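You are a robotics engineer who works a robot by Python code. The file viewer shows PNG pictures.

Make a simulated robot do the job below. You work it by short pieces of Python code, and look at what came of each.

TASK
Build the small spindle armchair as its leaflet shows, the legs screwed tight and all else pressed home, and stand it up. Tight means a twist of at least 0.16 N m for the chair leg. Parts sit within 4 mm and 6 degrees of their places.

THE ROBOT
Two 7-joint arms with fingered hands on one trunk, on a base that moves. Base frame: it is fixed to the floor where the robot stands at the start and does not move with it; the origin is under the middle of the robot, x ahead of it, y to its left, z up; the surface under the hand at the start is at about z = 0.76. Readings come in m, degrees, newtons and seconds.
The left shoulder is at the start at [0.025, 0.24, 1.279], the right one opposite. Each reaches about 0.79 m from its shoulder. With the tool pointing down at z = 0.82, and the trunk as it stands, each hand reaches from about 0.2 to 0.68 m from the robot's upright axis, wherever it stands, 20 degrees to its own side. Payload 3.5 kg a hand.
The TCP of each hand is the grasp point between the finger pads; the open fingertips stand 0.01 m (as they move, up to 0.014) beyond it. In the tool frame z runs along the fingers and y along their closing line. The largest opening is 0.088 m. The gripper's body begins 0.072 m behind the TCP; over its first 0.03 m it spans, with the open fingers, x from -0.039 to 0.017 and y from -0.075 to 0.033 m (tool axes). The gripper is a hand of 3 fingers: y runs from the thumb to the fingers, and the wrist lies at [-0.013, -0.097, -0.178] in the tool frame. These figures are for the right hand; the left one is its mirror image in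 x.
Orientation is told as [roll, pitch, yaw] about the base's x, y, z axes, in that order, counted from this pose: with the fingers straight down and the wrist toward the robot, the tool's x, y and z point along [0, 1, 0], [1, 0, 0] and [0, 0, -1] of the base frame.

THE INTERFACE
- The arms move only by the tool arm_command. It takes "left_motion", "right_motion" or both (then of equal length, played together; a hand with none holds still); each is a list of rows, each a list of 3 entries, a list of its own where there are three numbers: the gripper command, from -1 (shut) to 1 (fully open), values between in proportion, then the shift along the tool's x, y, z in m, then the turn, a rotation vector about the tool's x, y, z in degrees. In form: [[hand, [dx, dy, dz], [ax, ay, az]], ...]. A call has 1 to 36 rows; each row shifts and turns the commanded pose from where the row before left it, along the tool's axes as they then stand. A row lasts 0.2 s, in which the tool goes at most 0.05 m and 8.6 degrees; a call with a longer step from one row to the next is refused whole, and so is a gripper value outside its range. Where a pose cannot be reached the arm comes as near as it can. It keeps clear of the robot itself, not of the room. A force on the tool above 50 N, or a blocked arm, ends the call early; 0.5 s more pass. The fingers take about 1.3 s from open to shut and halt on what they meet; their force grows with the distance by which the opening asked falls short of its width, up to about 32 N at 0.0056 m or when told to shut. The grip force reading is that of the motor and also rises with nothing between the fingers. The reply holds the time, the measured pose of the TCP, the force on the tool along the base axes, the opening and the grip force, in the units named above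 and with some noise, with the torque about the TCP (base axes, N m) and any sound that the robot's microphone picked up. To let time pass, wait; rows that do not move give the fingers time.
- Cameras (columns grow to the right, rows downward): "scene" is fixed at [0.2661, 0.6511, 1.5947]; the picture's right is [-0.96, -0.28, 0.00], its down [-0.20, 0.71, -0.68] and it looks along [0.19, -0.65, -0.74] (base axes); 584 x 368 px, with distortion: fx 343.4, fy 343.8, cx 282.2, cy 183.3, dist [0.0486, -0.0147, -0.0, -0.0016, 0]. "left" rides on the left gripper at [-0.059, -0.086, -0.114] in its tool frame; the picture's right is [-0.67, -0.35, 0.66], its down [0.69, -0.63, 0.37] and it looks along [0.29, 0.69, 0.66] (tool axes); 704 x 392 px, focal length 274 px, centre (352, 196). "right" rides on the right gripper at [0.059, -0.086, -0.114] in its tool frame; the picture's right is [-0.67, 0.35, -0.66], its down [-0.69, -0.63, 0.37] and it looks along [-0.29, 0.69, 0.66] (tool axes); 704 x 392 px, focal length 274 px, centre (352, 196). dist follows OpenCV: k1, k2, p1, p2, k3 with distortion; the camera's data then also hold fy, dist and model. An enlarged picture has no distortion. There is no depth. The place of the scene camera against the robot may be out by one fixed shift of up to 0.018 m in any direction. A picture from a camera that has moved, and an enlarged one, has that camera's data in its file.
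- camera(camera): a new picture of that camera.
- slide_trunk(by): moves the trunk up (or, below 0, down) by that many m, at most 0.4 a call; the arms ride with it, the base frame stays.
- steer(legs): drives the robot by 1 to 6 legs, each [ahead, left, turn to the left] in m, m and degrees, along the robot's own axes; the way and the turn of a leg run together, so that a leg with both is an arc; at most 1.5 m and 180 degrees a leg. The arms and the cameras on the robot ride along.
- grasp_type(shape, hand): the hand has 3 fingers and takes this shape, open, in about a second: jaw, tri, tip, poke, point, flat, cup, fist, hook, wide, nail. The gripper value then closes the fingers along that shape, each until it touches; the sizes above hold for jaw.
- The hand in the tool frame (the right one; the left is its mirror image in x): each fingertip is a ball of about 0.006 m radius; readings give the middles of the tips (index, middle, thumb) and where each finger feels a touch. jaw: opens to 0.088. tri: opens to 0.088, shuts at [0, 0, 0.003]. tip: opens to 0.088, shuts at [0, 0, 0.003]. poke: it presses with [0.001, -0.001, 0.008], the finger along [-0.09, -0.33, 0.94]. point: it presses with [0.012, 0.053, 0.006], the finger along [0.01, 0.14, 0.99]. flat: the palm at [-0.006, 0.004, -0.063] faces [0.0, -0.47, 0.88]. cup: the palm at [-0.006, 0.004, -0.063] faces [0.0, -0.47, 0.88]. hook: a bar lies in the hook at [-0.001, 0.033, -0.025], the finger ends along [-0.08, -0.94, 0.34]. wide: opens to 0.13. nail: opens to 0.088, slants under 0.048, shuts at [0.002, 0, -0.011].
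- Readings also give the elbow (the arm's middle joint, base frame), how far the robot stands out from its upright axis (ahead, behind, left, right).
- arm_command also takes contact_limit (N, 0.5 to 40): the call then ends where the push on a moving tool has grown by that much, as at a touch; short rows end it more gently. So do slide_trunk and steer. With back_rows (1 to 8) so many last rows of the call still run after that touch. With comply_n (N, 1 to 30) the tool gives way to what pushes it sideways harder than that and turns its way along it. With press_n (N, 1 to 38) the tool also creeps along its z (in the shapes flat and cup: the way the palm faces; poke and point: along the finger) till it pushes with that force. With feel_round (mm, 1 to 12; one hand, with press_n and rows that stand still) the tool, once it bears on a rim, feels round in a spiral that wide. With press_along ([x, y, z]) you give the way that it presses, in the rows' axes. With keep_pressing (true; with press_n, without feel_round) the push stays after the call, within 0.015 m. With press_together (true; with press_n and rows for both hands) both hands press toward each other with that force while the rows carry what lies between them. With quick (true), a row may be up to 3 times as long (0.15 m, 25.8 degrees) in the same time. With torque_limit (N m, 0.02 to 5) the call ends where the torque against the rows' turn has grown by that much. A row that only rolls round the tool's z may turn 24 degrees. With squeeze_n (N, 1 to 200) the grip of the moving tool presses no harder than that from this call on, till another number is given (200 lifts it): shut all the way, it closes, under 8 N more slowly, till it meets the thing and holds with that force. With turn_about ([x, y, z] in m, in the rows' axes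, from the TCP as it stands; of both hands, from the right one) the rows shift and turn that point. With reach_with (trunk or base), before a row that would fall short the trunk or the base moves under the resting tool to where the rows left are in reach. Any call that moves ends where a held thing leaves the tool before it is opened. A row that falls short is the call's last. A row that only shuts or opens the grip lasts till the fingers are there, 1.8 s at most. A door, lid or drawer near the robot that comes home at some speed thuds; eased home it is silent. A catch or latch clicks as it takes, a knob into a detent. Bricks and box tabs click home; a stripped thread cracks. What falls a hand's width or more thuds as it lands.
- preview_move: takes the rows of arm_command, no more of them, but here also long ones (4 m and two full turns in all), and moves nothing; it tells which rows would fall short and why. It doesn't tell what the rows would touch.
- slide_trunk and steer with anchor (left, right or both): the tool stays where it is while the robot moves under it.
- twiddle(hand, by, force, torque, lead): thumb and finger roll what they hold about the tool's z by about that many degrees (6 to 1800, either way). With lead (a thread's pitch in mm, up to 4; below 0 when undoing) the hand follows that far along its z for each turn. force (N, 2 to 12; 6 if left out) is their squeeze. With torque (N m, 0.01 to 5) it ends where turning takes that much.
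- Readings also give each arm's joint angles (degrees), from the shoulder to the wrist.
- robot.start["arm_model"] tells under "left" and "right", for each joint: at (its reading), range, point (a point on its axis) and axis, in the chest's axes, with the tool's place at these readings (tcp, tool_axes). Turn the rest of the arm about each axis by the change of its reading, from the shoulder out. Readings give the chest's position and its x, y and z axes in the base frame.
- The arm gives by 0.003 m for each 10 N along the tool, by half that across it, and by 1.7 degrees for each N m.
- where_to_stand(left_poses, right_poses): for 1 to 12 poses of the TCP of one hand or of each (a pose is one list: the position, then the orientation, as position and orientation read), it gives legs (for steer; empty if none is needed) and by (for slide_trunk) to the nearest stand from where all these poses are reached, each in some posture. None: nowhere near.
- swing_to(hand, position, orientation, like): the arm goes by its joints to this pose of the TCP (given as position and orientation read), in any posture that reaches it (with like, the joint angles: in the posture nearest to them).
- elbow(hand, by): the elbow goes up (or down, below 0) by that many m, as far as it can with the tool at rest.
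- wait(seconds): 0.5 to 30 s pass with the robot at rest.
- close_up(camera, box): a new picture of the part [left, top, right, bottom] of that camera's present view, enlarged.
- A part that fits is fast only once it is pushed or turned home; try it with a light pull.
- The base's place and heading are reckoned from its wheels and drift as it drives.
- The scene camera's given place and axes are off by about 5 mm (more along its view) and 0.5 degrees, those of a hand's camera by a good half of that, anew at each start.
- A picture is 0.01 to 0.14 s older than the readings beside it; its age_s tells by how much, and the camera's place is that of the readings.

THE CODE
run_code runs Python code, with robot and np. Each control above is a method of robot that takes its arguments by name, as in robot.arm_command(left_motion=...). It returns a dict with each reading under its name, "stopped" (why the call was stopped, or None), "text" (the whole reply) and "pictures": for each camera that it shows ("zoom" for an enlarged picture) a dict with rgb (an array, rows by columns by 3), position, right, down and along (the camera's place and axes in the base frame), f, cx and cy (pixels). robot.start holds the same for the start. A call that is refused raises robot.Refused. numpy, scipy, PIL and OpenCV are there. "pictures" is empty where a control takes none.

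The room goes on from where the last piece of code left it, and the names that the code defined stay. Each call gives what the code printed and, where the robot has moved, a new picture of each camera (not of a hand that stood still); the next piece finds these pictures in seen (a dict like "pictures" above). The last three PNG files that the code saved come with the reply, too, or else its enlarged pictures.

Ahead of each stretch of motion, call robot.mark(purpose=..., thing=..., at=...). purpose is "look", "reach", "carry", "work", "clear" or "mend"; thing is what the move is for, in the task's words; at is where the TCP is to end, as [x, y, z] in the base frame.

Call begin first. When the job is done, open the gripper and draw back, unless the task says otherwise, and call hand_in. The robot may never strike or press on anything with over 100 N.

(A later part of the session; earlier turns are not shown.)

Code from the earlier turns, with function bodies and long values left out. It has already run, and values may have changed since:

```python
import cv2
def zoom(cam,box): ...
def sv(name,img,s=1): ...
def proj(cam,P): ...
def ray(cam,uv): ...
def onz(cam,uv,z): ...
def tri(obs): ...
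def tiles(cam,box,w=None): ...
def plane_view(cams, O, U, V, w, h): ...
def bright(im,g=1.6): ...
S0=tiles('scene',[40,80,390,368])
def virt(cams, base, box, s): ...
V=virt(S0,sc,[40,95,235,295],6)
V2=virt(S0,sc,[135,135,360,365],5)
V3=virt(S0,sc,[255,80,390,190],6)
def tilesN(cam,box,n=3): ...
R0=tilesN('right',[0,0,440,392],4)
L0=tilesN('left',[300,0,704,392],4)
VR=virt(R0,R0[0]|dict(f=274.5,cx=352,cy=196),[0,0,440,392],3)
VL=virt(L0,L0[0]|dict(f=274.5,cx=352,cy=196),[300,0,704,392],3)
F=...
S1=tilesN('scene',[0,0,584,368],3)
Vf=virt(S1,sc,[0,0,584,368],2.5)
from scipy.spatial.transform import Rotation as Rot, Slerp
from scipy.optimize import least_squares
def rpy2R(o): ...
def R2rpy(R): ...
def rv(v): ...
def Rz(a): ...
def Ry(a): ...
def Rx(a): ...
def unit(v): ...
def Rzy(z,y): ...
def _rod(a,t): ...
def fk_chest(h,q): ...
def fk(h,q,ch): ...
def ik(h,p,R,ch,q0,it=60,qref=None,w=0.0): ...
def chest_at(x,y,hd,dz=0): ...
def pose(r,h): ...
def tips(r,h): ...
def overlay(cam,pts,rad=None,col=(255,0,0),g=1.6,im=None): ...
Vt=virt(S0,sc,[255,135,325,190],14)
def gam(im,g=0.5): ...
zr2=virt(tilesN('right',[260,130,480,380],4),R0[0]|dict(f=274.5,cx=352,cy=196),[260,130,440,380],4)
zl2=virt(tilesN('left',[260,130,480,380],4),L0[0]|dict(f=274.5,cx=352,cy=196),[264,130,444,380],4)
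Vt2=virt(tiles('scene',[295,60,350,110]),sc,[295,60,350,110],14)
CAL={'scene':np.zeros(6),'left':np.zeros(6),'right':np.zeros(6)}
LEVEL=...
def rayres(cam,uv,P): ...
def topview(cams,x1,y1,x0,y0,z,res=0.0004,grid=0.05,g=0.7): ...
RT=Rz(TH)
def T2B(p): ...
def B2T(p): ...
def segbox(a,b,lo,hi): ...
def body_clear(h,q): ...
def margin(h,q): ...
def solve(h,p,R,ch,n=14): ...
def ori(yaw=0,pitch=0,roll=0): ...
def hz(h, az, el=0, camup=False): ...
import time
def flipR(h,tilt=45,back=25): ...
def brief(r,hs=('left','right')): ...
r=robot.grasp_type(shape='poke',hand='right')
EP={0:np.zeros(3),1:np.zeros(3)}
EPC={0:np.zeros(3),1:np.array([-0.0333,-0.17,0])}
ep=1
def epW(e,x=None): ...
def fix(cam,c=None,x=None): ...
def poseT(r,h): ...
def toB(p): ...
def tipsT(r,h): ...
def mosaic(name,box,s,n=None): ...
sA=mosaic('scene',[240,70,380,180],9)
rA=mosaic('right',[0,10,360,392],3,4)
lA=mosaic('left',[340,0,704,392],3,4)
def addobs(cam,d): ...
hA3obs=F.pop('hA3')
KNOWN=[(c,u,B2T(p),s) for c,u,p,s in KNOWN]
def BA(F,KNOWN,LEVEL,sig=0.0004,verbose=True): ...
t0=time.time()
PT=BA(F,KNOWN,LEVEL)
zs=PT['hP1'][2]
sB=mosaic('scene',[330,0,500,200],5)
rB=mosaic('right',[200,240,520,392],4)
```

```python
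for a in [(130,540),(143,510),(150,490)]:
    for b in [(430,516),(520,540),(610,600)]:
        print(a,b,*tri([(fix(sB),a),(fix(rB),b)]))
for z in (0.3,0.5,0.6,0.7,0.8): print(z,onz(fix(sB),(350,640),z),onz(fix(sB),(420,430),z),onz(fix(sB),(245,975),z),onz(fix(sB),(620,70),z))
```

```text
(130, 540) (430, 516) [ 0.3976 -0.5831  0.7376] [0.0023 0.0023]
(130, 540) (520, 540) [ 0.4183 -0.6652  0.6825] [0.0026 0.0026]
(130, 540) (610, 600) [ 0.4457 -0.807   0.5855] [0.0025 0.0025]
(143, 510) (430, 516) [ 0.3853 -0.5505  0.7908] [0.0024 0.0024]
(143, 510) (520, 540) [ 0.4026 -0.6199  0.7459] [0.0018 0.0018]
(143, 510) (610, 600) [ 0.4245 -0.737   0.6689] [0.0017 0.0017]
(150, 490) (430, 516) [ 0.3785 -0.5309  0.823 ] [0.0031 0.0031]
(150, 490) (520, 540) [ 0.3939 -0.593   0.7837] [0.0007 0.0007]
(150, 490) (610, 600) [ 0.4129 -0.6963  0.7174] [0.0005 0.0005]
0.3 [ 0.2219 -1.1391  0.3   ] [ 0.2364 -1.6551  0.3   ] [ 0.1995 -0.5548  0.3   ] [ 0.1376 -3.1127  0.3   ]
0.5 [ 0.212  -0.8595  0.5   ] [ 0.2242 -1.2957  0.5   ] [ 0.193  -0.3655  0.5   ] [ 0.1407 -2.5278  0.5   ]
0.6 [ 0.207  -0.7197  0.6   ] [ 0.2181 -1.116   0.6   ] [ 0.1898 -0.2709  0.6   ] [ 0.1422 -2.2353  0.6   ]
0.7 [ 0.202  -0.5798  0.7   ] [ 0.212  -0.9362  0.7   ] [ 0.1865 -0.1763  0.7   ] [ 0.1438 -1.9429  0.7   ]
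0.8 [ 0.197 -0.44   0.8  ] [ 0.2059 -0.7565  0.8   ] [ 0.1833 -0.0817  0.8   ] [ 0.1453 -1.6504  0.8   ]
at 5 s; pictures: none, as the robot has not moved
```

```python
LAST=r
def now():
    global LAST
    return LAST
def chestT(r):
    Rw,tw=epW(ep); return (Rw@np.array(r['chest position'])+tw, Rw@np.array(r['chest axes']).T)
def dense(ways,n=60,rnd=0.0):
    # ways: list of (p,R); returns dense poses with corners rounded by rnd (m)
    P=[];Q=[]
    for (p0,R0_),(p1,R1_) in zip(ways[:-1],ways[1:]):
        w=Rot.from_matrix(R1_@R0_.T).as_rotvec()
        for t in np.linspace(0,1,n,endpoint=False):
            P.append(np.asarray(p0)+(np.asarray(p1)-np.asarray(p0))*t); Q.append(Rot.from_rotvec(w*t).as_matrix()@R0_)
    P.append(np.asarray(ways[-1][0],float)); Q.append(ways[-1][1])
    return np.array(P),Rot.from_matrix(np.array(Q))
def plan(paths,v=0.04,w=7.5,ease=True,nmin=1,smooth=0):
    # paths: {hand:[(p,R),...]} with equal counts of waypoints; returns {hand:[(p,R)...]} one pose a row
    D={h:dense(ws) for h,ws in paths.items()}
    cost=np.max([np.maximum(np.linalg.norm(np.diff(P,axis=0),axis=1)/v,np.degrees((Q[1:]*Q[:-1].inv()).magnitude())/w) for P,Q in D.values()],axis=0)+1e-9
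    s=np.r_[0,np.cumsum(cost)]; L=s[-1]
    n=max(nmin,int(np.ceil(L+(1.0 if ease and L>1 else 0))))
    wt=np.ones(n)
    if ease and n>=3: wt[0]=0.6; wt[-1]=0.4
    ss=np.cumsum(wt)/wt.sum()*L
    out={}
    for h,(P,Q) in D.items():
        sl=Slerp(s,Q); pp=np.stack([np.interp(ss,s,P[:,k]) for k in range(3)],1); qq=sl(np.clip(ss,0,L)).as_matrix()
        for _ in range(smooth):
            pe=np.r_[P[:1],pp]; pp[:-1]=0.25*pe[:-2]+0.5*pe[1:-1]+0.25*pe[2:]
        out[h]=list(zip(pp,qq))
    return out
def rows_from(start,poses,g):
    p,R=start; rows=[]; gs=g if np.ndim(g) else [g]*len(poses)
    for (p1,R1),gg in zip(poses,gs):
        rows.append([float(gg),[float(x) for x in R.T@(p1-p)],[float(x) for x in np.degrees(Rot.from_matrix(R.T@R1).as_rotvec())]]); p,R=p1,R1
    return rows
def simulate(h,poses,r=None,q0=None,ch=None,show=True):
    r=r or LAST; ch=ch or chestT(r); q=np.array(r[h+'_joint angles'] if q0 is None else q0,float); log=[]
    for p,R in poses:
        q,e=ik(h,p,R,ch,q); pts=fk(h,q,ch)[2]; log.append((e,margin(h,q),body_clear(h,q),pts[3],pts[5],q))
    if show: print(h,'err %.4f margin %.0f body %.3f'%(max(l[0] for l in log),min(l[1] for l in log),min(l[2] for l in log)),'low elbow',min((l[3] for l in log),key=lambda a:a[2]),'q end',np.round(q))
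    return q,log
GR={'left':1.0,'right':1.0}
def gval(w): return float(np.clip(w/0.088*2-1,-1,1))
def go(left=None,right=None,gl=None,gr=None,v=0.04,w=7.5,hold=0,dry=False,nmin=1,smooth=0,start=None,quiet=False,ease=True,**kw):
    global LAST
    paths={}; st_={}
    for h,ws in (('left',left),('right',right)):
        if ws is not None: st_[h]=(start or {}).get(h) or poseT(LAST,h); paths[h]=[st_[h]]+[(np.asarray(p,float),R) for p,R in ws]
    pl=plan(paths,v,w,ease=ease,nmin=nmin,smooth=smooth); mot={}
    for h,g in (('left',gl),('right',gr)):
        if h in pl:
            poses=pl[h]+[pl[h][-1]]*hold; g=GR[h] if g is None else g
            mot[h]=rows_from(st_[h],poses,g)
            if not dry: GR[h]=g if not np.ndim(g) else g[-1]
    n=len(next(iter(mot.values())))
    if dry:
        for h in pl: simulate(h,pl[h])
        print(n,'rows;',robot.preview_move(**{h+'_motion':m[:36] for h,m in mot.items()})['text']); return pl
    for i in range(0,n,36):
        LAST=robot.arm_command(**{h+'_motion':m[i:i+36] for h,m in mot.items()},**kw)
        if LAST['stopped']: break
    if not quiet:
        brief(LAST,list(pl))
        for h in pl:
            p,R=poseT(LAST,h); print('   off target',h,np.round((p-pl[h][-1][0])*1000,1),'mm',np.round(np.degrees(Rot.from_matrix(R@pl[h][-1][1].T).as_rotvec()),1),'elbow',B2T(LAST[h+'_elbow']))
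    return LAST
def mark(purpose,thing,p): robot.mark(purpose=purpose,thing=thing,at=[float(x) for x in toB(p)])
THUMB={'left':np.array([0.0005,-0.0495,0.0011]),'right':np.array([0.0005,-0.0502,0.002])}
def thumbR(h,yaw,tilt=35,toe=18,back=0):
    s=1 if h=='left' else -1
    return Rz(yaw)@Ry(-back)@Rz(s*toe)@Rx(-s*tilt)@ori(-s*90)
def thumbpose(h,c,yaw,half,**k):
    s=1 if h=='left' else -1; R=thumbR(h,yaw,**k)
    return (np.asarray(c,float)+Rz(yaw)@np.array([0,s*half,0])-R@THUMB[h],R)
C0=(PT['hP1']+PT['hP2'])/2; syaw=-6.61
c0=C0+Rz(syaw)@np.array([-0.010,0,0]); c0[2]=0.774
for dz in (-0.1,-0.15,-0.2):
    ch=chestT(LAST); ch=(ch[0]+[0,0,dz],ch[1]); print('dz',dz)
    for h in ('left','right'):
        p,R=poseT(LAST,h)
        ws=[(p+[0,0,dz],R),thumbpose(h,c0+[0,0,0.05],syaw,0.17),thumbpose(h,c0,syaw,0.151),thumbpose(h,[0.595,-0.347,0.99],0,0.151),thumbpose(h,[0.45,-0.347,0.95],0,0.151),thumbpose(h,[0.355,-0.347,0.774],0,0.151)]
        q,log=simulate(h,plan({h:ws})[h],ch=ch)
```

```text
dz -0.1
left err 0.0306 margin 14 body 0.061 low elbow [0.1433 0.0767 0.9032] q end [ 33.  31. -65.  97.  78. -13. -31.]
right err 0.0001 margin 9 body 0.065 low elbow [ 0.1097 -0.4178  0.8901] q end [   7.   14.   30.   84.  127. -127.  -43.]
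dz -0.15
left err 0.1593 margin 3 body 0.059 low elbow [0.1439 0.0734 0.8534] q end [ 56.  -6.   9.   5. 113. -87. -91.]
right err 0.0002 margin 9 body 0.061 low elbow [ 0.1125 -0.4138  0.8409] q end [   7.   16.   31.   93.  132. -130.  -31.]
dz -0.2
left err 0.0002 margin 16 body 0.057 low elbow [0.1445 0.0701 0.8036] q end [ 21.  21. -39. 112.  71. -50. -14.]
right err 0.0001 margin 8 body 0.057 low elbow [ 0.1152 -0.4096  0.7917] q end [  10.   16.   33.  100.  137. -134.  -19.]
at 5 s; pictures: none, as the robot has not moved
```

```python
def envclear(log):
    best=(9,None)
    for l in log:
        for t in np.linspace(0,1,6):
            P=l[3]+(l[4]-l[3])*t
            d1=np.linalg.norm([max(0,0.27-P[0]),max(0,-0.535-P[1]),max(0,P[2]-0.80)])-0.05
            d2=np.linalg.norm([max(0,P[0]-0.43),max(0,P[1]+0.6),max(0,P[2]-0.79)])-0.05
            if min(d1,d2)<best[0]: best=(round(min(d1,d2),3),P)
    return best
_sim=simulate
def simulate(h,poses,r=None,q0=None,ch=None,show=True):
    q,log=_sim(h,poses,r,q0,ch,show)
    if show: print('    room clearance of forearm',envclear(log))
    return q,log
mark('reach','seat',[0.388,-0.065,0.86])
robot.grasp_type(shape='jaw',hand='left'); robot.grasp_type(shape='jaw',hand='right')
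LAST=robot.slide_trunk(by=-0.18); brief(LAST); print(LAST['chest position'],LAST['chest axes'])
preL=thumbpose('left',c0+[0,0,0.045],syaw,0.163); preR=thumbpose('right',c0+[0,0,0.045],syaw,0.163)
print(preL[0],preR[0])
pl=go(left=[preL],right=[preR],dry=True)
for h in pl:
    ws=[pl[h][-1],thumbpose(h,c0,syaw,0.151),thumbpose(h,[0.595,-0.347,0.99],0,0.151),thumbpose(h,[0.45,-0.347,0.95],0,0.151),thumbpose(h,[0.355,-0.347,0.774],0,0.151)]
    q,log=simulate(h,pl[h]+plan({h:ws})[h])
    rows=rows_from(poseT(LAST,h),[pl[h][len(pl[h])//2]]+ws,1)
    print(robot.preview_move(**{h+'_motion':rows})['text'])
```

```text
t 9.9 stopped: None | base [-0.0332, -0.1701, -9.9] trunk [-0.173, 0.282]
  left T [ 0.3868 -0.0655  0.8613] rpyT [0.1 0.1 0.3] F [ 0.8 -0.8 -0.5] M [-0.01 -0.01 -0.02] w 0.0829 grip 0.1 q [23.6, -6.0, -22.6, 141.0, 52.7, -163.9, 87.8]
  right T [ 0.3861 -0.3839  0.8329] rpyT [0.1 4.6 0.2] F [-0.4 -0.2  0.1] M [ 0.02 -0.04 -0.04] w 0.0859 grip 0.1 q [17.5, 6.8, -0.2, 144.2, 72.3, -158.2, 78.1]
[0.0012, -0.172, 1.0934] [[0.9645, -0.1624, -0.2082], [0.1661, 0.9861, 0.0003], [0.2052, -0.0349, 0.9781]]
[ 0.5826 -0.2232  0.8483] [ 0.5548 -0.4716  0.8494]
left err 0.0001 margin 4 body 0.039 low elbow [0.1651 0.0453 0.799 ] q end [ 57.  18. -27.  71. 108. -62. -41.]
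    room clearance of forearm (np.float64(0.007), array([0.2311, 0.1593, 0.8421]))
right err 0.0070 margin 3 body 0.122 low elbow [ 0.1387 -0.4813  0.7995] q end [  36.   29.   25.   77.  124. -111.  -32.]
    room clearance of forearm (np.float64(0.019), array([ 0.2344, -0.5477,  0.8581]))
13 rows; every row is in reach
left fingertips at the last pose, as now bent (base frame): [[0.532, -0.361, 0.875], [0.547, -0.362, 0.875], [0.535, -0.279, 0.819]]
right fingertips at the last pose, as now bent (base frame): [[0.485, -0.522, 0.875], [0.497, -0.529, 0.875], [0.443, -0.593, 0.819]]
left err 0.0001 margin 4 body 0.039 low elbow [0.1651 0.0453 0.799 ] q end [ 28.  29. -45. 121.  57. -43.  -2.]
    room clearance of forearm (np.float64(0.007), array([0.2311, 0.1593, 0.8421]))
every row is in reach
left fingertips at the last pose, as now bent (base frame): [[0.323, -0.334, 0.83], [0.337, -0.334, 0.83], [0.316, -0.253, 0.774]]
right err 0.0070 margin 3 body 0.122 low elbow [ 0.1387 -0.4813  0.7995] q end [   6.   22.   31.  108.  139. -121.  -27.]
    room clearance of forearm (np.float64(0.004), array([ 0.1253, -0.572 ,  0.8365]))
every row is in reach
right fingertips at the last pose, as now bent (base frame): [[0.298, -0.477, 0.831], [0.311, -0.482, 0.83], [0.264, -0.552, 0.775]]
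at 10 s; pictures: scene, right, left
```

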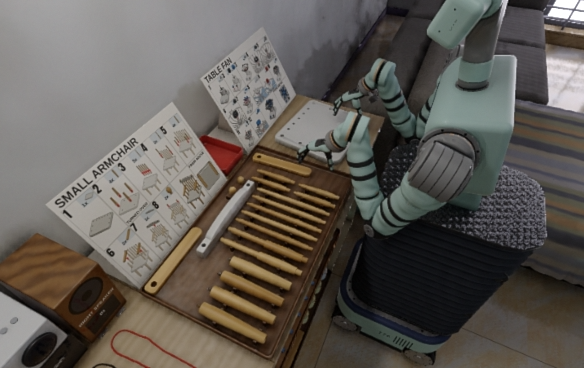

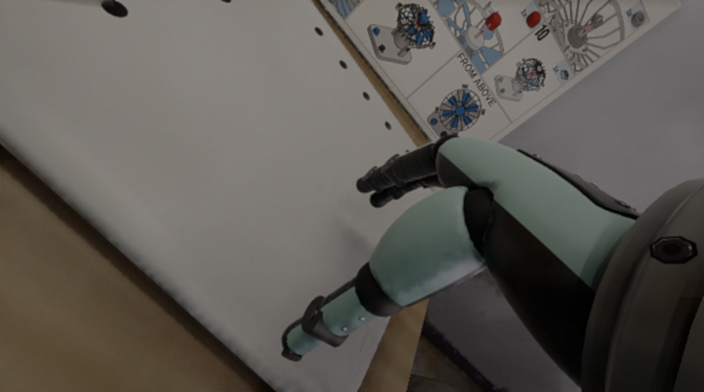

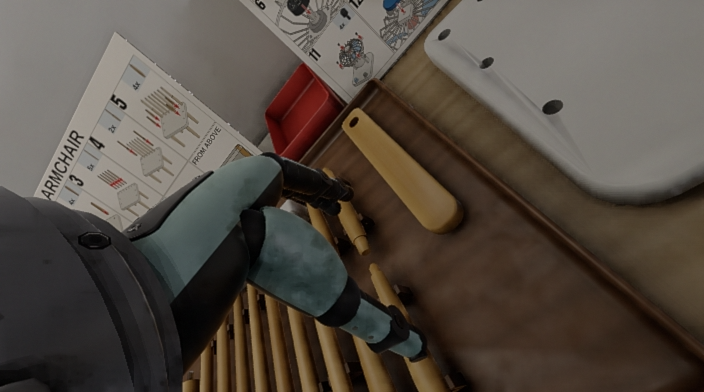

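```python
preL=thumbpose('left',c0+[0,0,0.06],syaw,0.163); preR=thumbpose('right',c0+[0,0,0.06],syaw,0.163)
def mid(a,b,t,dp=(0,0,0)):
    w=Rot.from_matrix(b[1]@a[1].T).as_rotvec(); return (a[0]+(b[0]-a[0])*t+np.array(dp), Rot.from_rotvec(w*t).as_matrix()@a[1])
mL=mid(poseT(LAST,'left'),preL,0.5,(0.01,0,0.02)); mR=mid(poseT(LAST,'right'),preR,0.5,(0.01,0,0.03))
robot.mark(purpose='reach',thing='seat',at=toB(thumbpose('left',c0,syaw,0.151)[0]).tolist())
r=go(left=[mL],right=[mR])
for h,p in (('left',preL),('right',preR)): simulate(h,plan({h:[poseT(LAST,h),p]})[h])
```

```text
t 12.3 stopped: None | base [-0.0333, -0.1701, -9.9] trunk [-0.173, 0.282]
  left T [ 0.4945 -0.1438  0.8817] rpyT [ -6.8 -17.4 -37.5] F [ 0.4 -0.1  0.9] M [-0.04  0.    0.  ] w 0.0829 grip 0.0 q [40.4, 22.1, -22.8, 121.6, 60.2, -92.1, 43.9]
  right T [ 0.4795 -0.4272  0.8764] rpyT [  6.3 -14.8  31.2] F [ 0.1 -0.1  0.3] M [ 0.01  0.01 -0.02] w 0.0859 grip 0.1 q [24.9, 19.7, 22.4, 124.5, 91.4, -117.6, 23.6]
  + left joints allow a turn about the tool's z of [280.0, -60.0]
  + right joints allow a turn about the tool's z of [100.0, -260.0]
   off target left [-0.5  0.4 -0.6] mm [-0.2  0.1 -0.4] elbow [0.2489 0.146  0.8507]
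   off target right [-1.2  0.5 -2.3] mm [-0.   0.4  0.1] elbow [ 0.1745 -0.5093  0.8191]
left err 0.0001 margin 26 body 0.114 low elbow [0.2538 0.1473 0.8501] q end [ 56.  16. -21.  74. 104. -68. -36.]
    room clearance of forearm (np.float64(0.003), array([0.2538, 0.1473, 0.8501]))
right err 0.0000 margin 23 body 0.132 low elbow [ 0.18   -0.5058  0.8171] q end [  39.   25.   32.   80.  122. -121.  -25.]
    room clearance of forearm (np.float64(0.011), array([ 0.2398, -0.5211,  0.8535]))
at 12 s; pictures: scene, right, left
```

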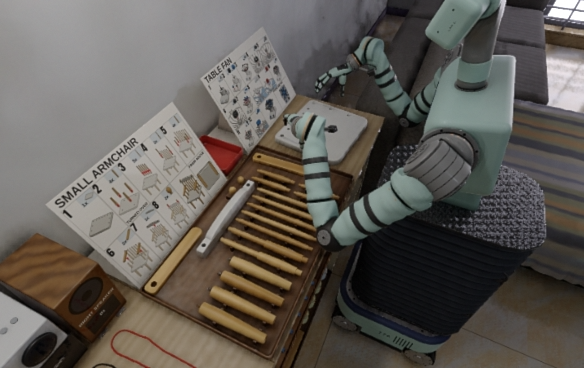

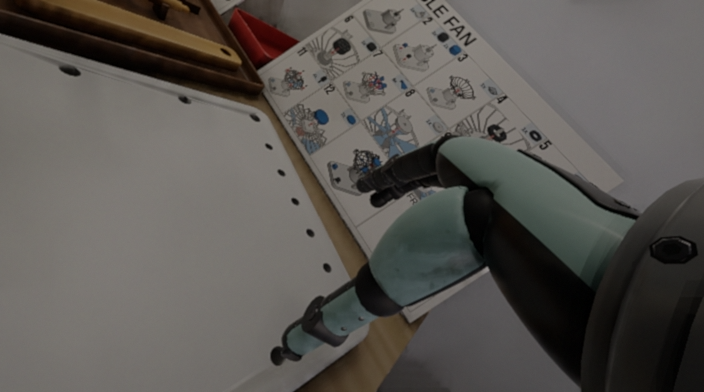

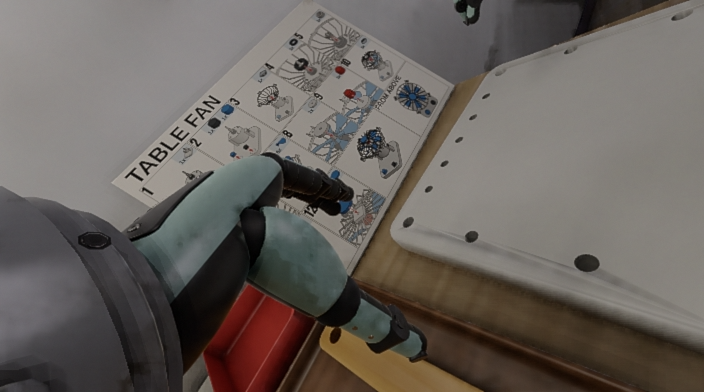

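```python
def snap(name,P,half=0.015,scale=None):
    # enlarged picture round a world point
    base=fix(CUR[name]); q=proj(base,P)[0]; d=(np.asarray(P)-base['position'])@base['along']
    W,H=(584,368) if name=='scene' else (704,392)
    if d<=0 or not(0<=q[0]<W and 0<=q[1]<H): return None
    hh=max(half*base['f']/d,H/12); hw=hh*W/H
    hh=min(hh,H/2); hw=min(hw,W/2)
    l=np.clip(q[0]-hw,0,W-2*hw); t=np.clip(q[1]-hh,0,H-2*hh)
    z=zoom(name,[float(l),float(t),float(l+2*hw),float(t+2*hh)]); z['name']=name; z['ep']=ep; z['vid']=(name,LAST['clock']); return z
CUR={}
def refresh(names=('scene','left','right')):
    for n in names:
        c=robot.camera(camera=n)['pictures'][n]; c['name']=n; c['ep']=ep; c['vid']=(n,LAST['clock']); CUR[n]=c
def findhole(z,P,rad=0.006,res=0.0001,span=0.014):
    # rectify to the level plane through P and fit a circle to the hole's edge
    n=int(2*span/res); c=fix(z)
    im=plane_view([c],np.array([P[0]+span,P[1]+span,P[2]]),np.array([0,-res,0]),np.array([-res,0,0]),n,n)
    g=cv2.GaussianBlur(im.astype(np.float32).mean(2),(0,0),2)
    gy,gx=np.gradient(g); th=np.linspace(0,2*np.pi,72,endpoint=False); cs,sn=np.cos(th),np.sin(th)
    from scipy.ndimage import map_coordinates as mc
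    def score(u,v,r):
        X=u+r*cs; Y=v+r*sn; gr=mc(gx,[Y,X],order=1)*cs+mc(gy,[Y,X],order=1)*sn
        return np.mean(np.sign(gr)*np.sqrt(np.abs(gr)))
    sm=cv2.GaussianBlur(g,(0,0),rad/res*0.6); m=int(rad/res*0.9); sub=sm[m:-m,m:-m]; v0,u0=np.unravel_index(sub.argmin(),sub.shape); u0+=m; v0+=m
    best=max(((score(u0+a,v0+b,r),u0+a,v0+b,r) for a in range(-18,19,3) for b in range(-18,19,3) for r in np.arange(rad*0.7,rad*1.35,0.0003)/res))
    from scipy.optimize import minimize
    s=minimize(lambda x:-score(*x),best[1:],method='Nelder-Mead',options=dict(initial_simplex=np.array(best[1:])+np.r_[[[0,0,0]],2*np.eye(3)])); u,v,r_=s.x
    Q=np.array([P[0]+span-v*res,P[1]+span-u*res,P[2]])
    o=gam(im,0.6).copy(); cv2.circle(o,(int(u),int(v)),int(r_),(255,0,0),1); cv2.drawMarker(o,(n//2,n//2),(0,255,255),cv2.MARKER_CROSS,8,1)
    return proj(c,Q)[0],Q,r_*res,-s.fun,o
def sheet(ims,cols=6):
    h=max(i.shape[0] for i in ims); w=max(i.shape[1] for i in ims); rows=int(np.ceil(len(ims)/cols)); o=np.zeros((rows*h,min(cols,len(ims))*w,3),np.uint8)
    for k,i in enumerate(ims): o[k//cols*h:k//cols*h+i.shape[0],k%cols*w:k%cols*w+i.shape[1]]=i
    return o
def lookholes(items):
    out=[];ims=[]
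    for name,k,P,rad in items:
        z=snap(name,P)
        if z is None: continue
        uv,Q,r_,sc_,o=findhole(z,P,rad); cv2.putText(o,f"{len(out)} {name} {k}",(3,14),0,0.5,(255,255,0),1); ims.append(o); out.append((k,z,uv,Q))
        print(len(out)-1,name,k,'d mm',np.round((Q-P)[:2]*1000,1),'r %.1f score %.2f'%(r_*1000,sc_))
    sv('a.png',sheet(ims,5)); return out
PT['hA3']=onz(fix(hA3obs[0][0]),hA3obs[0][1],PT['hP1'][2])
HR={k:(0.0068 if k[1]=='P' else 0.005 if k[1]=='S' else 0.0058) for k in PT if k[0]=='h'}
refresh()
det=lookholes([('left',k,PT[k],HR[k]) for k in ['hP1','hS1','hS2','hS3','hS4','hA1','hA2']]+[('right',k,PT[k],HR[k]) for k in ['hS1','hS2','hS3','hS4','hS5','hA1','hA2']]+[('scene',k,PT[k],HR[k]) for k in ['hS5','hP2','hA3','hA4']])
```

```text
0 left hP1 d mm [ 0.2 -2. ] r 7.2 score 3.46
1 left hS1 d mm [ 0.2 -1.7] r 5.2 score 3.58
2 left hS2 d mm [ 0.3 -1.4] r 5.2 score 3.64
3 left hS3 d mm [-0.1 -1.2] r 5.2 score 3.49
4 left hS4 d mm [-0. -1.] r 5.2 score 3.37
5 left hA1 d mm [ 0.3 -2.1] r 6.0 score 3.37
6 left hA2 d mm [ 0.5 -2.4] r 6.0 score 3.45
7 right hS1 d mm [2.9 3.8] r 5.2 score 3.29
8 right hS2 d mm [3.  3.5] r 5.2 score 3.33
9 right hS3 d mm [2.7 2.8] r 5.2 score 3.25
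10 right hS4 d mm [2.7 2.4] r 5.2 score 3.20
11 right hS5 d mm [3. 2.] r 5.3 score 3.26
12 right hA1 d mm [1.8 3.7] r 6.0 score 2.62
13 right hA2 d mm [1.  3.8] r 6.0 score 2.73
14 scene hS5 d mm [-0.3  0.3] r 5.1 score 2.61
15 scene hP2 d mm [-0.5  0.3] r 7.4 score 1.48
16 scene hA3 d mm [-0.3  1.1] r 5.8 score 1.69
17 scene hA4 d mm [0.1 0.6] r 6.0 score 1.81
at 12 s; pictures: a.png
```

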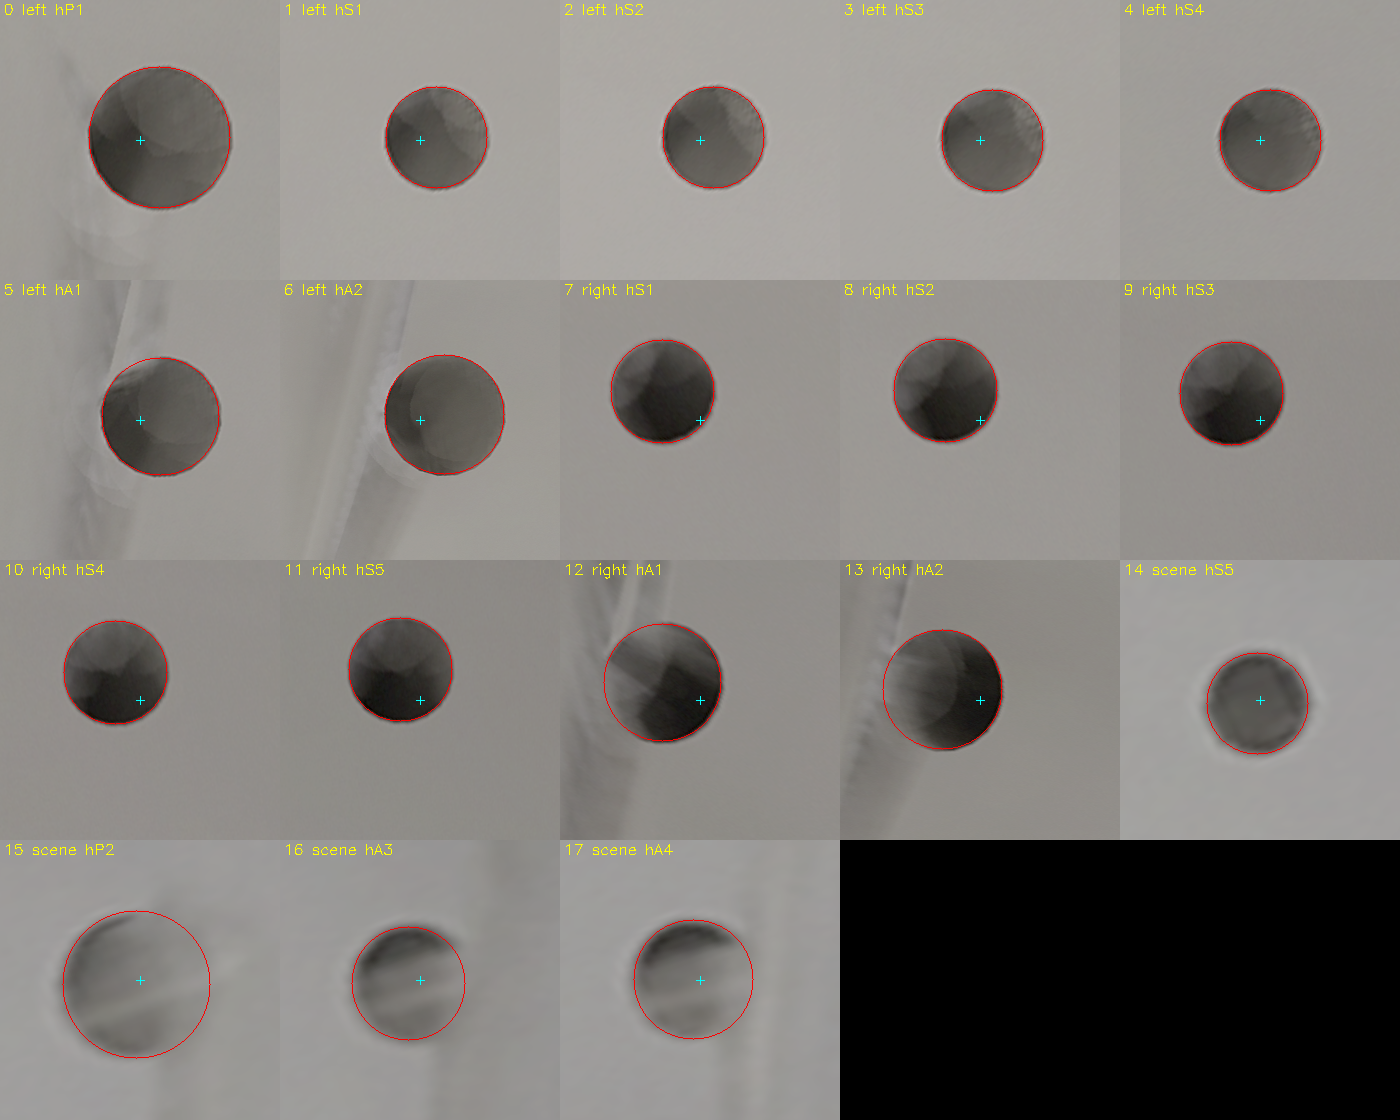

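```python
F['hA3']=hA3obs; LEVEL[0].append('hA3')
for k,z,uv,Q in det: F[k].append((z,tuple(uv)))
HR={k:(0.0072 if k[1]=='P' else 0.0052 if k[1]=='S' else 0.006) for k in PT if k[0]=='h'}
PT=BA(F,KNOWN,LEVEL)
for k in ['hP1','hP2','hA2','hA4','S1t','crestL']: print(k,PT[k],tri([(fix(c),u) for c,u in F[k]])[1])
C0=(PT['hP1']+PT['hP2'])/2; d=PT['hP1']-PT['hP2']; syaw=np.degrees(np.arctan2(-d[0],d[1])); print(C0,syaw,np.linalg.norm(d))
c0=C0+Rz(syaw)@np.array([-0.010,0,-0.0125])
preL=thumbpose('left',c0+[0,0,0.035],syaw,0.160); preR=thumbpose('right',c0+[0,0,0.035],syaw,0.160)
LAST=robot.elbow(hand='left',by=0.04); print(B2T(LAST['left_elbow']))
r=go(left=[mid(poseT(LAST,'left'),preL,0.75,(0,0,0.012)),preL],right=[mid(poseT(LAST,'right'),preR,0.75,(0,0,0.012)),preR],gl=1,gr=1)
print(tipsT(LAST,'left'),tipsT(LAST,'right'))
```

```text
scene [ 0.002  -0.0129  0.0169  0.3303  0.5536  0.2858] sd [0.0027 0.0023 0.004  0.1233 0.1603 0.158 ]
left [-0.0034 -0.0055 -0.0029  0.0777  0.1375 -0.1086] sd [0.0009 0.0009 0.0011 0.1771 0.1597 0.1298]
right [-0.0013  0.      0.0036 -0.4    -0.0085 -0.0605] sd [0.0007 0.0008 0.001  0.187  0.1419 0.1198]
epoch 1 [-0.0004  0.0015 -0.0348] sd [0.0011 0.0013 0.1045]
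view offsets [[ 0.0001 -0.0003 -0.0002  0.0047  0.026  -0.016 ]
 [-0.0001 -0.0001 -0.0001 -0.0277 -0.0282  0.0318]
 [-0.     -0.0001  0.0002  0.0262 -0.0065  0.0037]
 [ 0.0004  0.      0.0003 -0.0098  0.0836 -0.0448]
 [-0.0005  0.0001 -0.0005  0.0384 -0.0322 -0.0007]
 [-0.0001  0.0005 -0.0001 -0.0639 -0.0214  0.0064]]
rms 0.5437809133630838
hP1 [ 0.5788 -0.2243  0.7894] [0.0006 0.0007 0.0003 0.0001 0.0003 0.0007]
hP2 [ 0.5504 -0.4663  0.7895] [0.0006 0.0005 0.0002 0.0001]
hA2 [ 0.4254 -0.2061  0.7894] [0.0006 0.0004 0.0005 0.0005 0.0006 0.0003]
hA4 [ 0.3968 -0.4479  0.7895] [0.0004 0.0004 0.0003]
S1t [0.5378 0.1762 0.7875] [0.0001 0.0001 0.0002]
crestL [0.5636 0.2962 0.8019] [0.0003 0.0003]
[ 0.5646 -0.3453  0.7895] -6.686185682674533 0.24370983404740348
[0.2704 0.1919 0.891 ]
t 15.6 stopped: None | base [-0.0333, -0.1701, -9.9] trunk [-0.173, 0.282]
  left T [ 0.5828 -0.227   0.842 ] rpyT [ -0.3 -34.8 -78.5] F [-0.1  0.5 -0.6] M [-0.    0.02  0.04] w 0.0829 grip 0.0 q [57.7, 21.0, -32.2, 72.7, 110.4, -57.1, -41.9]
  right T [ 0.5535 -0.4694  0.8438] rpyT [ -0.1 -35.3  65.2] F [0.6 0.4 1. ] M [-0.    0.01 -0.01] w 0.0859 grip 0.2 q [37.8, 23.3, 32.5, 79.6, 121.0, -120.2, -27.6]
  + left joints allow a turn about the tool's z of [60.0, -120.0]
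  + right joints allow a turn about the tool's z of [240.0, -200.0]
   off target left [ 1.5 -1.4  0.7] mm [ 0.1  0.3 -0. ] elbow [0.3234 0.1191 0.9041]
   off target right [-0.6 -1.4  1.4] mm [ 0.2 -0.2 -0.2] elbow [ 0.2395 -0.5185  0.8516]
[[ 0.585  -0.2673  0.8682]
 [ 0.5995 -0.2654  0.8689]
 [ 0.575  -0.1869  0.8125]] [[ 0.5658 -0.4287  0.8703]
 [ 0.5786 -0.4337  0.8706]
 [ 0.5366 -0.5048  0.8134]]
at 16 s; pictures: scene, right, left
```

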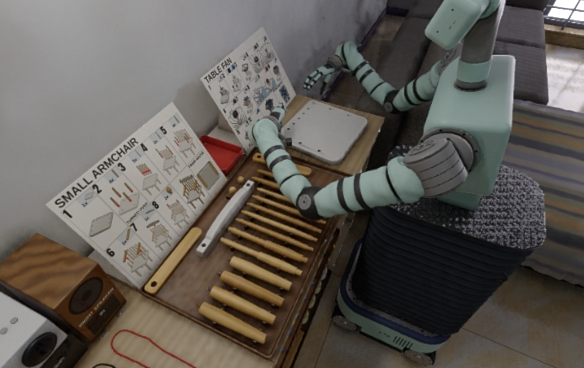

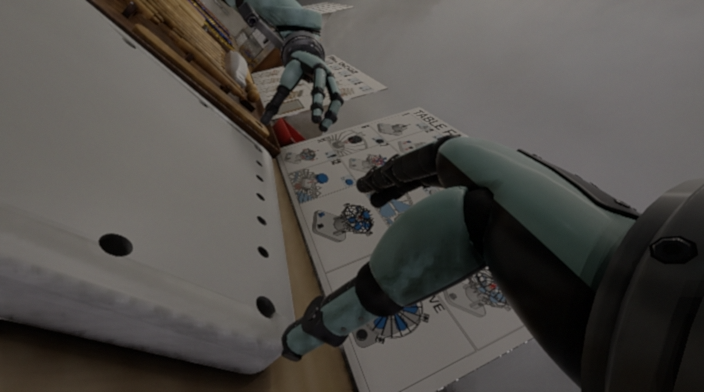

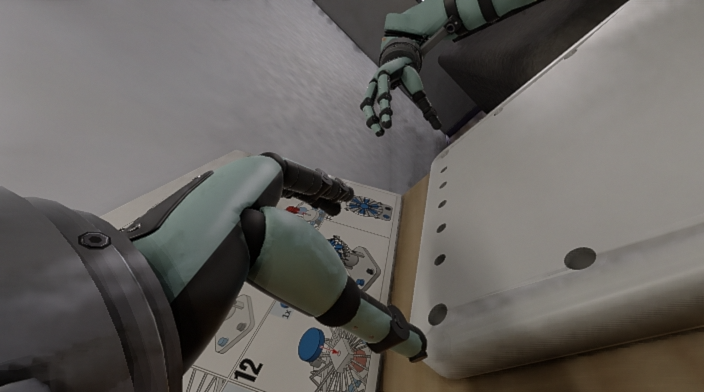

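```python
refresh()
det=lookholes([('left',k,PT[k],HR[k]) for k in ['hP1','hS1','hS2','hS3','hA1']]+[('right',k,PT[k],HR[k]) for k in ['hS3','hS4','hS5','hP2','hA3']])
for k,z,uv,Q in det: F[k].append((z,tuple(uv)))
PT=BA(F,KNOWN,LEVEL)
for k in ['hP1','hP2','hA2','hA4','S1t','crestL']: print(k,PT[k],tri([(fix(c),u) for c,u in F[k]])[1])
C0=(PT['hP1']+PT['hP2'])/2; d=PT['hP1']-PT['hP2']; syaw=np.degrees(np.arctan2(-d[0],d[1])); print(C0,syaw,np.linalg.norm(d))
def sideview(cams,O,U,w,h,res=0.0002,g=0.55):
    # upright plane: O is top left, U the level direction
    im=gam(plane_view([fix(c) for c in cams],np.asarray(O,float),unit(U)*res,np.array([0,0,-res]),int(w/res),int(h/res)),g).copy()
    for z in np.arange(np.ceil((O[2]-h)/0.005)*0.005,O[2],0.005):
        v=int(round((O[2]-z)/res)); cv2.line(im,(0,v),(12,v),(255,0,0),1); cv2.putText(im,f"{z:.3f}",(14,v+4),0,0.35,(255,0,0),1)
    return im
u_=Rz(syaw)@[1,0,0]; v_=Rz(syaw)@[0,1,0]
lB=mosaic('left',[380,200,704,392],3); rB=mosaic('right',[0,200,330,392],3)
a=sideview([lB],C0+0.035*u_+0.144*v_+[0,0,0.015],-u_,0.16,0.055); b=sideview([rB],C0+0.035*u_-0.144*v_+[0,0,0.015],-u_,0.16,0.055)
sv('b.png',np.vstack([a,b]))
```

```text
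0 left hP1 d mm [-1.2  0.2] r 7.1 score 3.26
1 left hS1 d mm [-1.4  0.6] r 5.2 score 2.92
2 left hS2 d mm [-1.5  1.2] r 5.1 score 3.27
3 left hS3 d mm [-1.7  1.7] r 5.1 score 3.32
4 left hA1 d mm [-0.9  0.4] r 6.0 score 3.55
5 right hS3 d mm [-3.3 -2.8] r 5.0 score 3.14
6 right hS4 d mm [-3.2 -2.3] r 5.1 score 3.18
7 right hS5 d mm [-3.  -1.8] r 5.1 score 3.45
8 right hP2 d mm [-3.1 -1.4] r 7.1 score 3.04
9 right hA3 d mm [-2.7 -1.6] r 6.0 score 3.66
scene [ 0.0008 -0.0134  0.0168  0.2927  0.6367  0.3306] sd [0.0026 0.0022 0.0036 0.1186 0.1484 0.1562]
left [-0.0033 -0.0053 -0.0027  0.1243  0.1942 -0.0192] sd [0.0008 0.0008 0.0009 0.17   0.1437 0.116 ]
right [-0.0009  0.      0.004  -0.526  -0.0964 -0.001 ] sd [0.0007 0.0008 0.0009 0.1662 0.1283 0.114 ]
epoch 1 [-0.0006  0.0011  0.001 ] sd [0.0011 0.0013 0.1003]
view offsets [[ 0.0001 -0.0003 -0.0002  0.0051  0.0279 -0.0227]
 [-0.     -0.0001 -0.0001 -0.0241 -0.0274  0.026 ]
 [-0.0001  0.0001  0.0001  0.0043 -0.0192  0.0128]
 [ 0.0005  0.      0.0003 -0.0107  0.0961 -0.0292]
 [-0.0001  0.0001 -0.0006  0.0401  0.0061  0.0023]
 [-0.0002  0.0001  0.     -0.0034 -0.0329 -0.0041]
 [-0.0005  0.0008 -0.0003 -0.0698 -0.0711  0.0103]
 [ 0.0006  0.      0.0004  0.0035  0.0479 -0.0028]]
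rms 0.544335452024384
hP1 [ 0.5783 -0.2248  0.7887] [0.0005 0.0008 0.0002 0.0002 0.0004 0.0003 0.0004]
hP2 [ 0.5495 -0.4669  0.7887] [0.0007 0.0004 0.0003 0.0001 0.0006]
hA2 [ 0.4249 -0.2065  0.7887] [0.0004 0.0005 0.0004 0.0007 0.0005 0.0008]
hA4 [ 0.3959 -0.4484  0.7887] [0.0003 0.0001 0.0002]
S1t [0.5378 0.176  0.7869] [0.0001 0.0001 0.0002]
crestL [0.5639 0.2959 0.8013] [0.0003 0.0003]
[ 0.5639 -0.3459  0.7887] -6.780916675776873 0.24377703912142593
at 16 s; pictures: a.png, b.png
```

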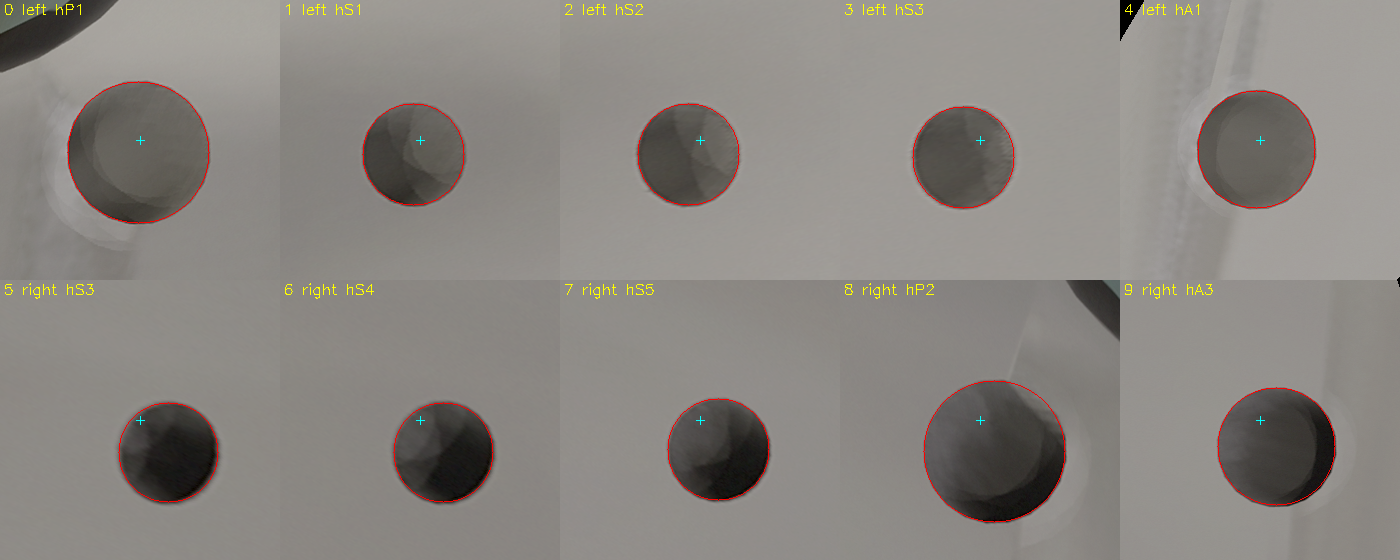

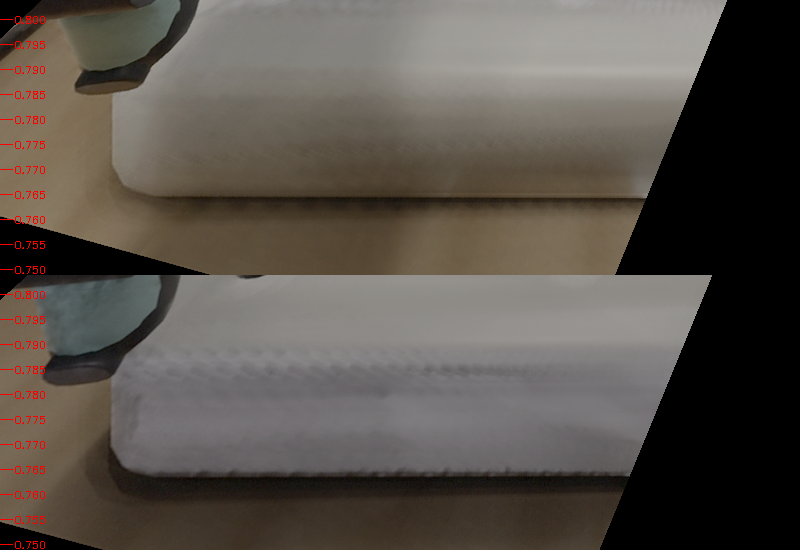

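```python
c0=C0+Rz(syaw)@np.array([-0.011,0,0]); c0[2]=0.7752
r=go(left=[thumbpose('left',c0+[0,0,0.012],syaw,0.158),thumbpose('left',c0,syaw,0.155)],right=[thumbpose('right',c0+[0,0,0.012],syaw,0.158),thumbpose('right',c0,syaw,0.155)],v=0.015)
print(tipsT(LAST,'left')[2],tipsT(LAST,'right')[2], 'want',c0+Rz(syaw)@[0,0.155,0],c0-Rz(syaw)@[0,0.155,0])
```

```text
t 17.5 stopped: None | base [-0.0333, -0.1701, -9.9] trunk [-0.173, 0.282]
  left T [ 0.5785 -0.2306  0.8043] rpyT [  0.3 -35.  -78.7] F [ 0.2 -0.8 -0.3] M [0.03 0.01 0.04] w 0.0829 grip 0.1 q [54.9, 17.9, -31.3, 68.3, 110.8, -56.7, -49.3]
  right T [ 0.5528 -0.4636  0.8064] rpyT [ -0.1 -34.6  65.3] F [0.5 0.2 0.8] M [ 0.02  0.   -0.01] w 0.0859 grip 0.0 q [36.9, 20.0, 33.9, 76.5, 117.1, -120.1, -33.5]
  + left joints allow a turn about the tool's z of [50.0, -110.0]
  + right joints allow a turn about the tool's z of [240.0, -190.0]
   off target left [-0.8  0.3 -0.2] mm [ 0.  -0.2  0.3] elbow [0.3105 0.1036 0.8913]
   off target right [ 0.1 -0.2  0.8] mm [-0.4  0.1  0. ] elbow [ 0.2318 -0.5044  0.8451]
[ 0.5707 -0.1907  0.7747] [ 0.5358 -0.4994  0.7765] want [ 0.5713 -0.1907  0.7752] [ 0.5347 -0.4985  0.7752]
at 18 s; pictures: scene, right, left
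```

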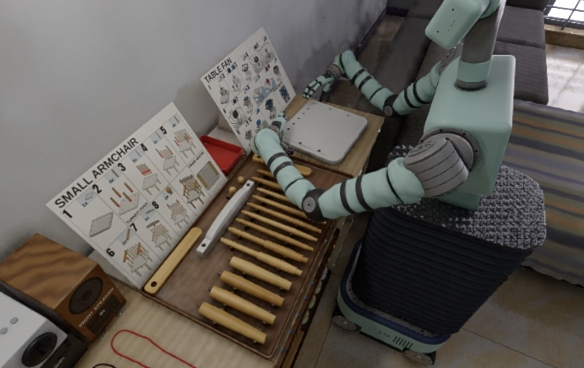

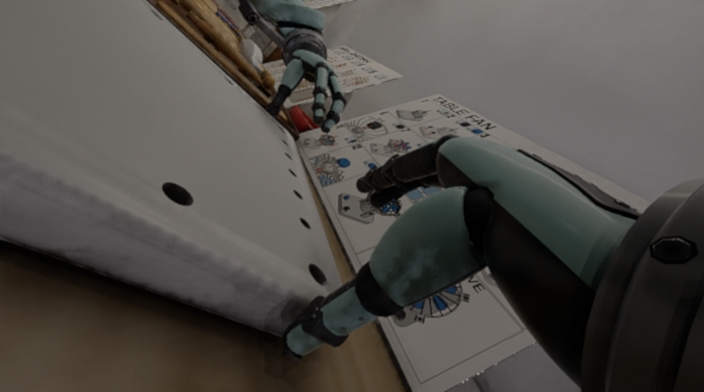

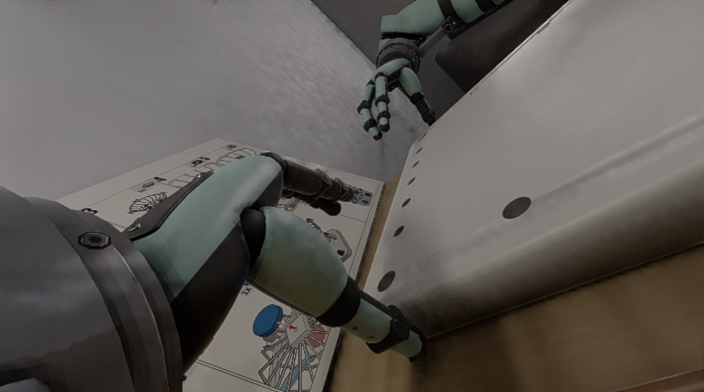

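```python
mark('work','seat',poseT(LAST,'left')[0])
Z=lambda g,n:[[g,[0,0,0],[0,0,0]] for _ in range(n)]
LAST=robot.arm_command(left_motion=Z(1,8),right_motion=Z(1,8),press_n=16,press_together=True)
print(LAST['text']); brief(LAST)
print(tipsT(LAST,'left')[2],tipsT(LAST,'right')[2])
```

```text
clock: 19.6
left_position: [0.526, -0.3415, 0.8051]
left_orientation: [0.4, -34.1, -88.8]
left_wrist_force: [2.9, 13.3, 1.9]
left_mean force: [1.32, 5.31, 0.96]
left_torque: [0.46, -0.08, -0.1]
left_gripper_width: 0.0881
left_finger_force: 0.2
left_shape: jaw
left_fingertips: [[-0.0054, 0.0487, 0.002], [0.0091, 0.05, 0.0019], [0.0027, -0.0565, -0.0012]]
left_touch: [-, -, [0.001, -0.0543, 0.0]]
left_joint angles: [56.4, 16.3, -32.6, 67.3, 108.4, -55.3, -47.9]
left_elbow: [0.3252, 0.0385, 0.8925]
right_position: [0.4713, -0.5336, 0.8061]
right_orientation: [-0.5, -33.8, 55.9]
right_wrist_force: [-3.5, -13.2, 0.1]
right_mean force: [-1.49, -5.13, 0.68]
right_torque: [-0.42, 0.13, 0.14]
right_gripper_width: 0.0859
right_finger_force: 0.2
right_shape: jaw
right_fingertips: [[0.0047, 0.0492, 0.0023], [-0.009, 0.05, 0.0026], [-0.0012, -0.0569, -0.0022]]
right_touch: [-, -, [-0.0012, -0.0539, -0.0002]]
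right_joint angles: [36.9, 18.2, 32.4, 78.7, 114.5, -118.4, -33.1]
right_elbow: [0.1492, -0.5288, 0.8401]
left joints allow a turn about the tool's z of: [50.0, -20.0]
right joints allow a turn about the tool's z of: [120.0, -190.0]
trunk travel left (down, up): [-0.173, 0.282]
robot x, y, heading: [-0.0333, -0.1701, -9.9]
stands out: [0.613, 0.248, 0.338, 0.495]
chest position: [0.0031, -0.1728, 1.093]
chest axes: [[0.964, -0.1623, -0.2107], [0.1662, 0.9861, 0.0008], [0.2077, -0.0358, 0.9775]]
t 19.6 stopped: None | base [-0.0333, -0.1701, -9.9] trunk [-0.173, 0.282]
  left T [ 0.5765 -0.247   0.8051] rpyT [  0.4 -34.1 -79. ] F [ 0.6 13.6  1.9] M [ 0.47 -0.   -0.1 ] w 0.0881 grip 0.2 q [56.4, 16.3, -32.6, 67.3, 108.4, -55.3, -47.9]
  right T [ 0.5552 -0.4456  0.8061] rpyT [ -0.5 -33.8  65.7] F [ -1.2 -13.6   0.1] M [-0.44  0.06  0.14] w 0.0859 grip 0.2 q [36.9, 18.2, 32.4, 78.7, 114.5, -118.4, -33.1]
  + left_mean force [1.32, 5.31, 0.96]
  + left_touch [None, None, [0.001, -0.0543, 0.0]]
  + right_mean force [-1.49, -5.13, 0.68]
  + right_touch [None, None, [-0.0012, -0.0539, -0.0002]]
  + left joints allow a turn about the tool's z of [50.0, -20.0]
  + right joints allow a turn about the tool's z of [120.0, -190.0]
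[ 0.5693 -0.1989  0.7744] [ 0.5356 -0.4893  0.7763]
at 20 s; pictures: scene, right, left
```

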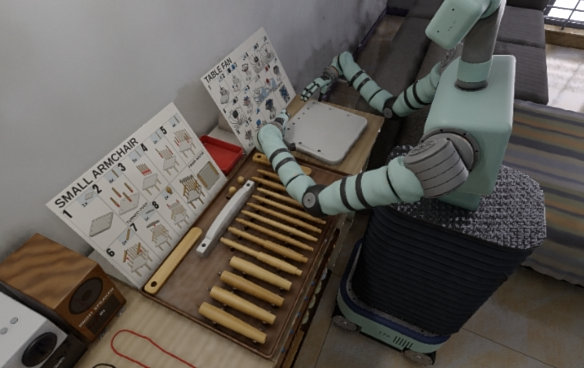

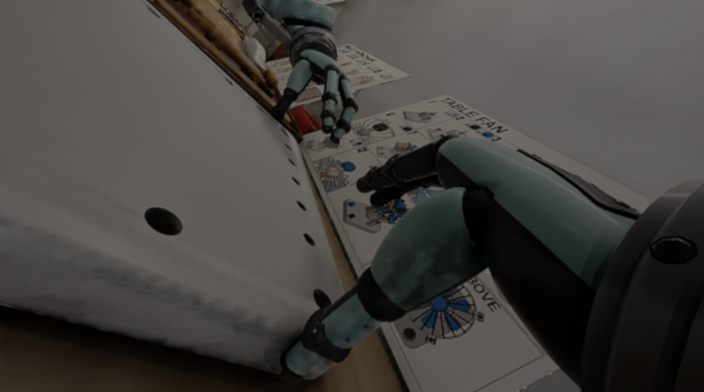

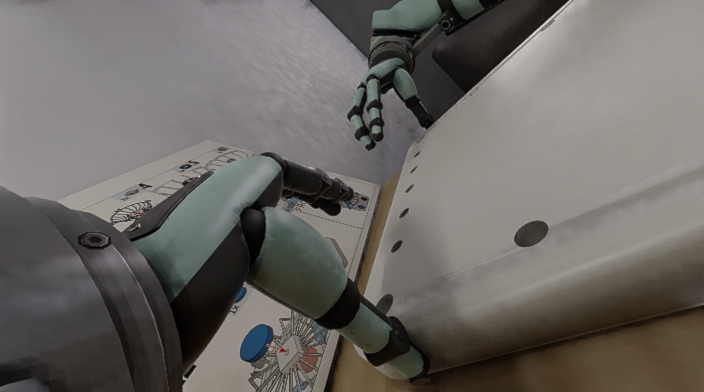

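```python
def pivot():
    a,b=tipsT(LAST,'left')[2],tipsT(LAST,'right')[2]; d=a-b
    return (a+b)/2,np.degrees(np.arctan2(-d[0],d[1])),np.linalg.norm(d)
def carry2(cs,N=18,v=0.02,c=None,**kw):
    # cs: list of (centre, yaw change, turn about the thumbs' line)
    c_,yw,_=pivot(); c_=c_ if c is None else c; W={}
    for h in ('left','right'):
        p,R=poseT(LAST,h); W[h]=[]
        for cc,dy,rot in cs:
            M=Rz(yw+dy)@Ry(rot)@Rz(-yw); W[h].append((np.asarray(cc)+M@(p-c_),M@R))
    r=go(left=W['left'],right=W['right'],v=v,press_n=N,press_together=True,**kw)
    print('pivot',pivot(),'thumbs',LAST['left_fingertips'][2],LAST['right_fingertips'][2]); return r
c,yw,_=pivot()
r=carry2([(c+[0.002,0,0.04],0,0)],N=18,v=0.012,hold=2)
```

```text
t 21.4 stopped: None | base [-0.0333, -0.1701, -9.9] trunk [-0.173, 0.282]
  left T [ 0.5792 -0.2463  0.8424] rpyT [  0.7 -33.8 -79.1] F [ 1.  21.1 -3.1] M [ 0.49 -0.04 -0.26] w 0.0881 grip 0.1 q [58.9, 19.2, -33.3, 72.3, 107.2, -56.0, -40.2]
  right T [ 0.5552 -0.4472  0.8442] rpyT [ -0.6 -33.6  65.9] F [ -1.9 -21.3  -5.9] M [-0.39 -0.02  0.28] w 0.0859 grip 0.0 q [37.6, 21.5, 30.1, 83.0, 117.8, -118.2, -26.5]
  + left_mean force [4.21, 20.12, -2.27]
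  + left_touch [None, None, [-0.0001, -0.0527, -0.0009]]
  + right_mean force [-5.67, -19.91, -5.13]
  + right_touch [None, None, [0.0006, -0.0514, -0.0001]]
  + left joints allow a turn about the tool's z of [60.0, -110.0]
  + right joints allow a turn about the tool's z of [230.0, -200.0]
   off target left [ 0.7  0.7 -2.7] mm [ 0.3 -0.2  0.1] elbow [0.3249 0.1046 0.9061]
   off target right [-2.  -1.6 -1.9] mm [-0.2  0.   0.1] elbow [ 0.2403 -0.5067  0.8471]
pivot (array([ 0.5538, -0.3427,  0.8128]), np.float64(-6.741531544049487), np.float64(0.2915859952004725)) thumbs [0.0016, -0.0569, -0.0012] [-0.0006, -0.0542, 0.0004]
at 21 s; pictures: scene, right, left
```

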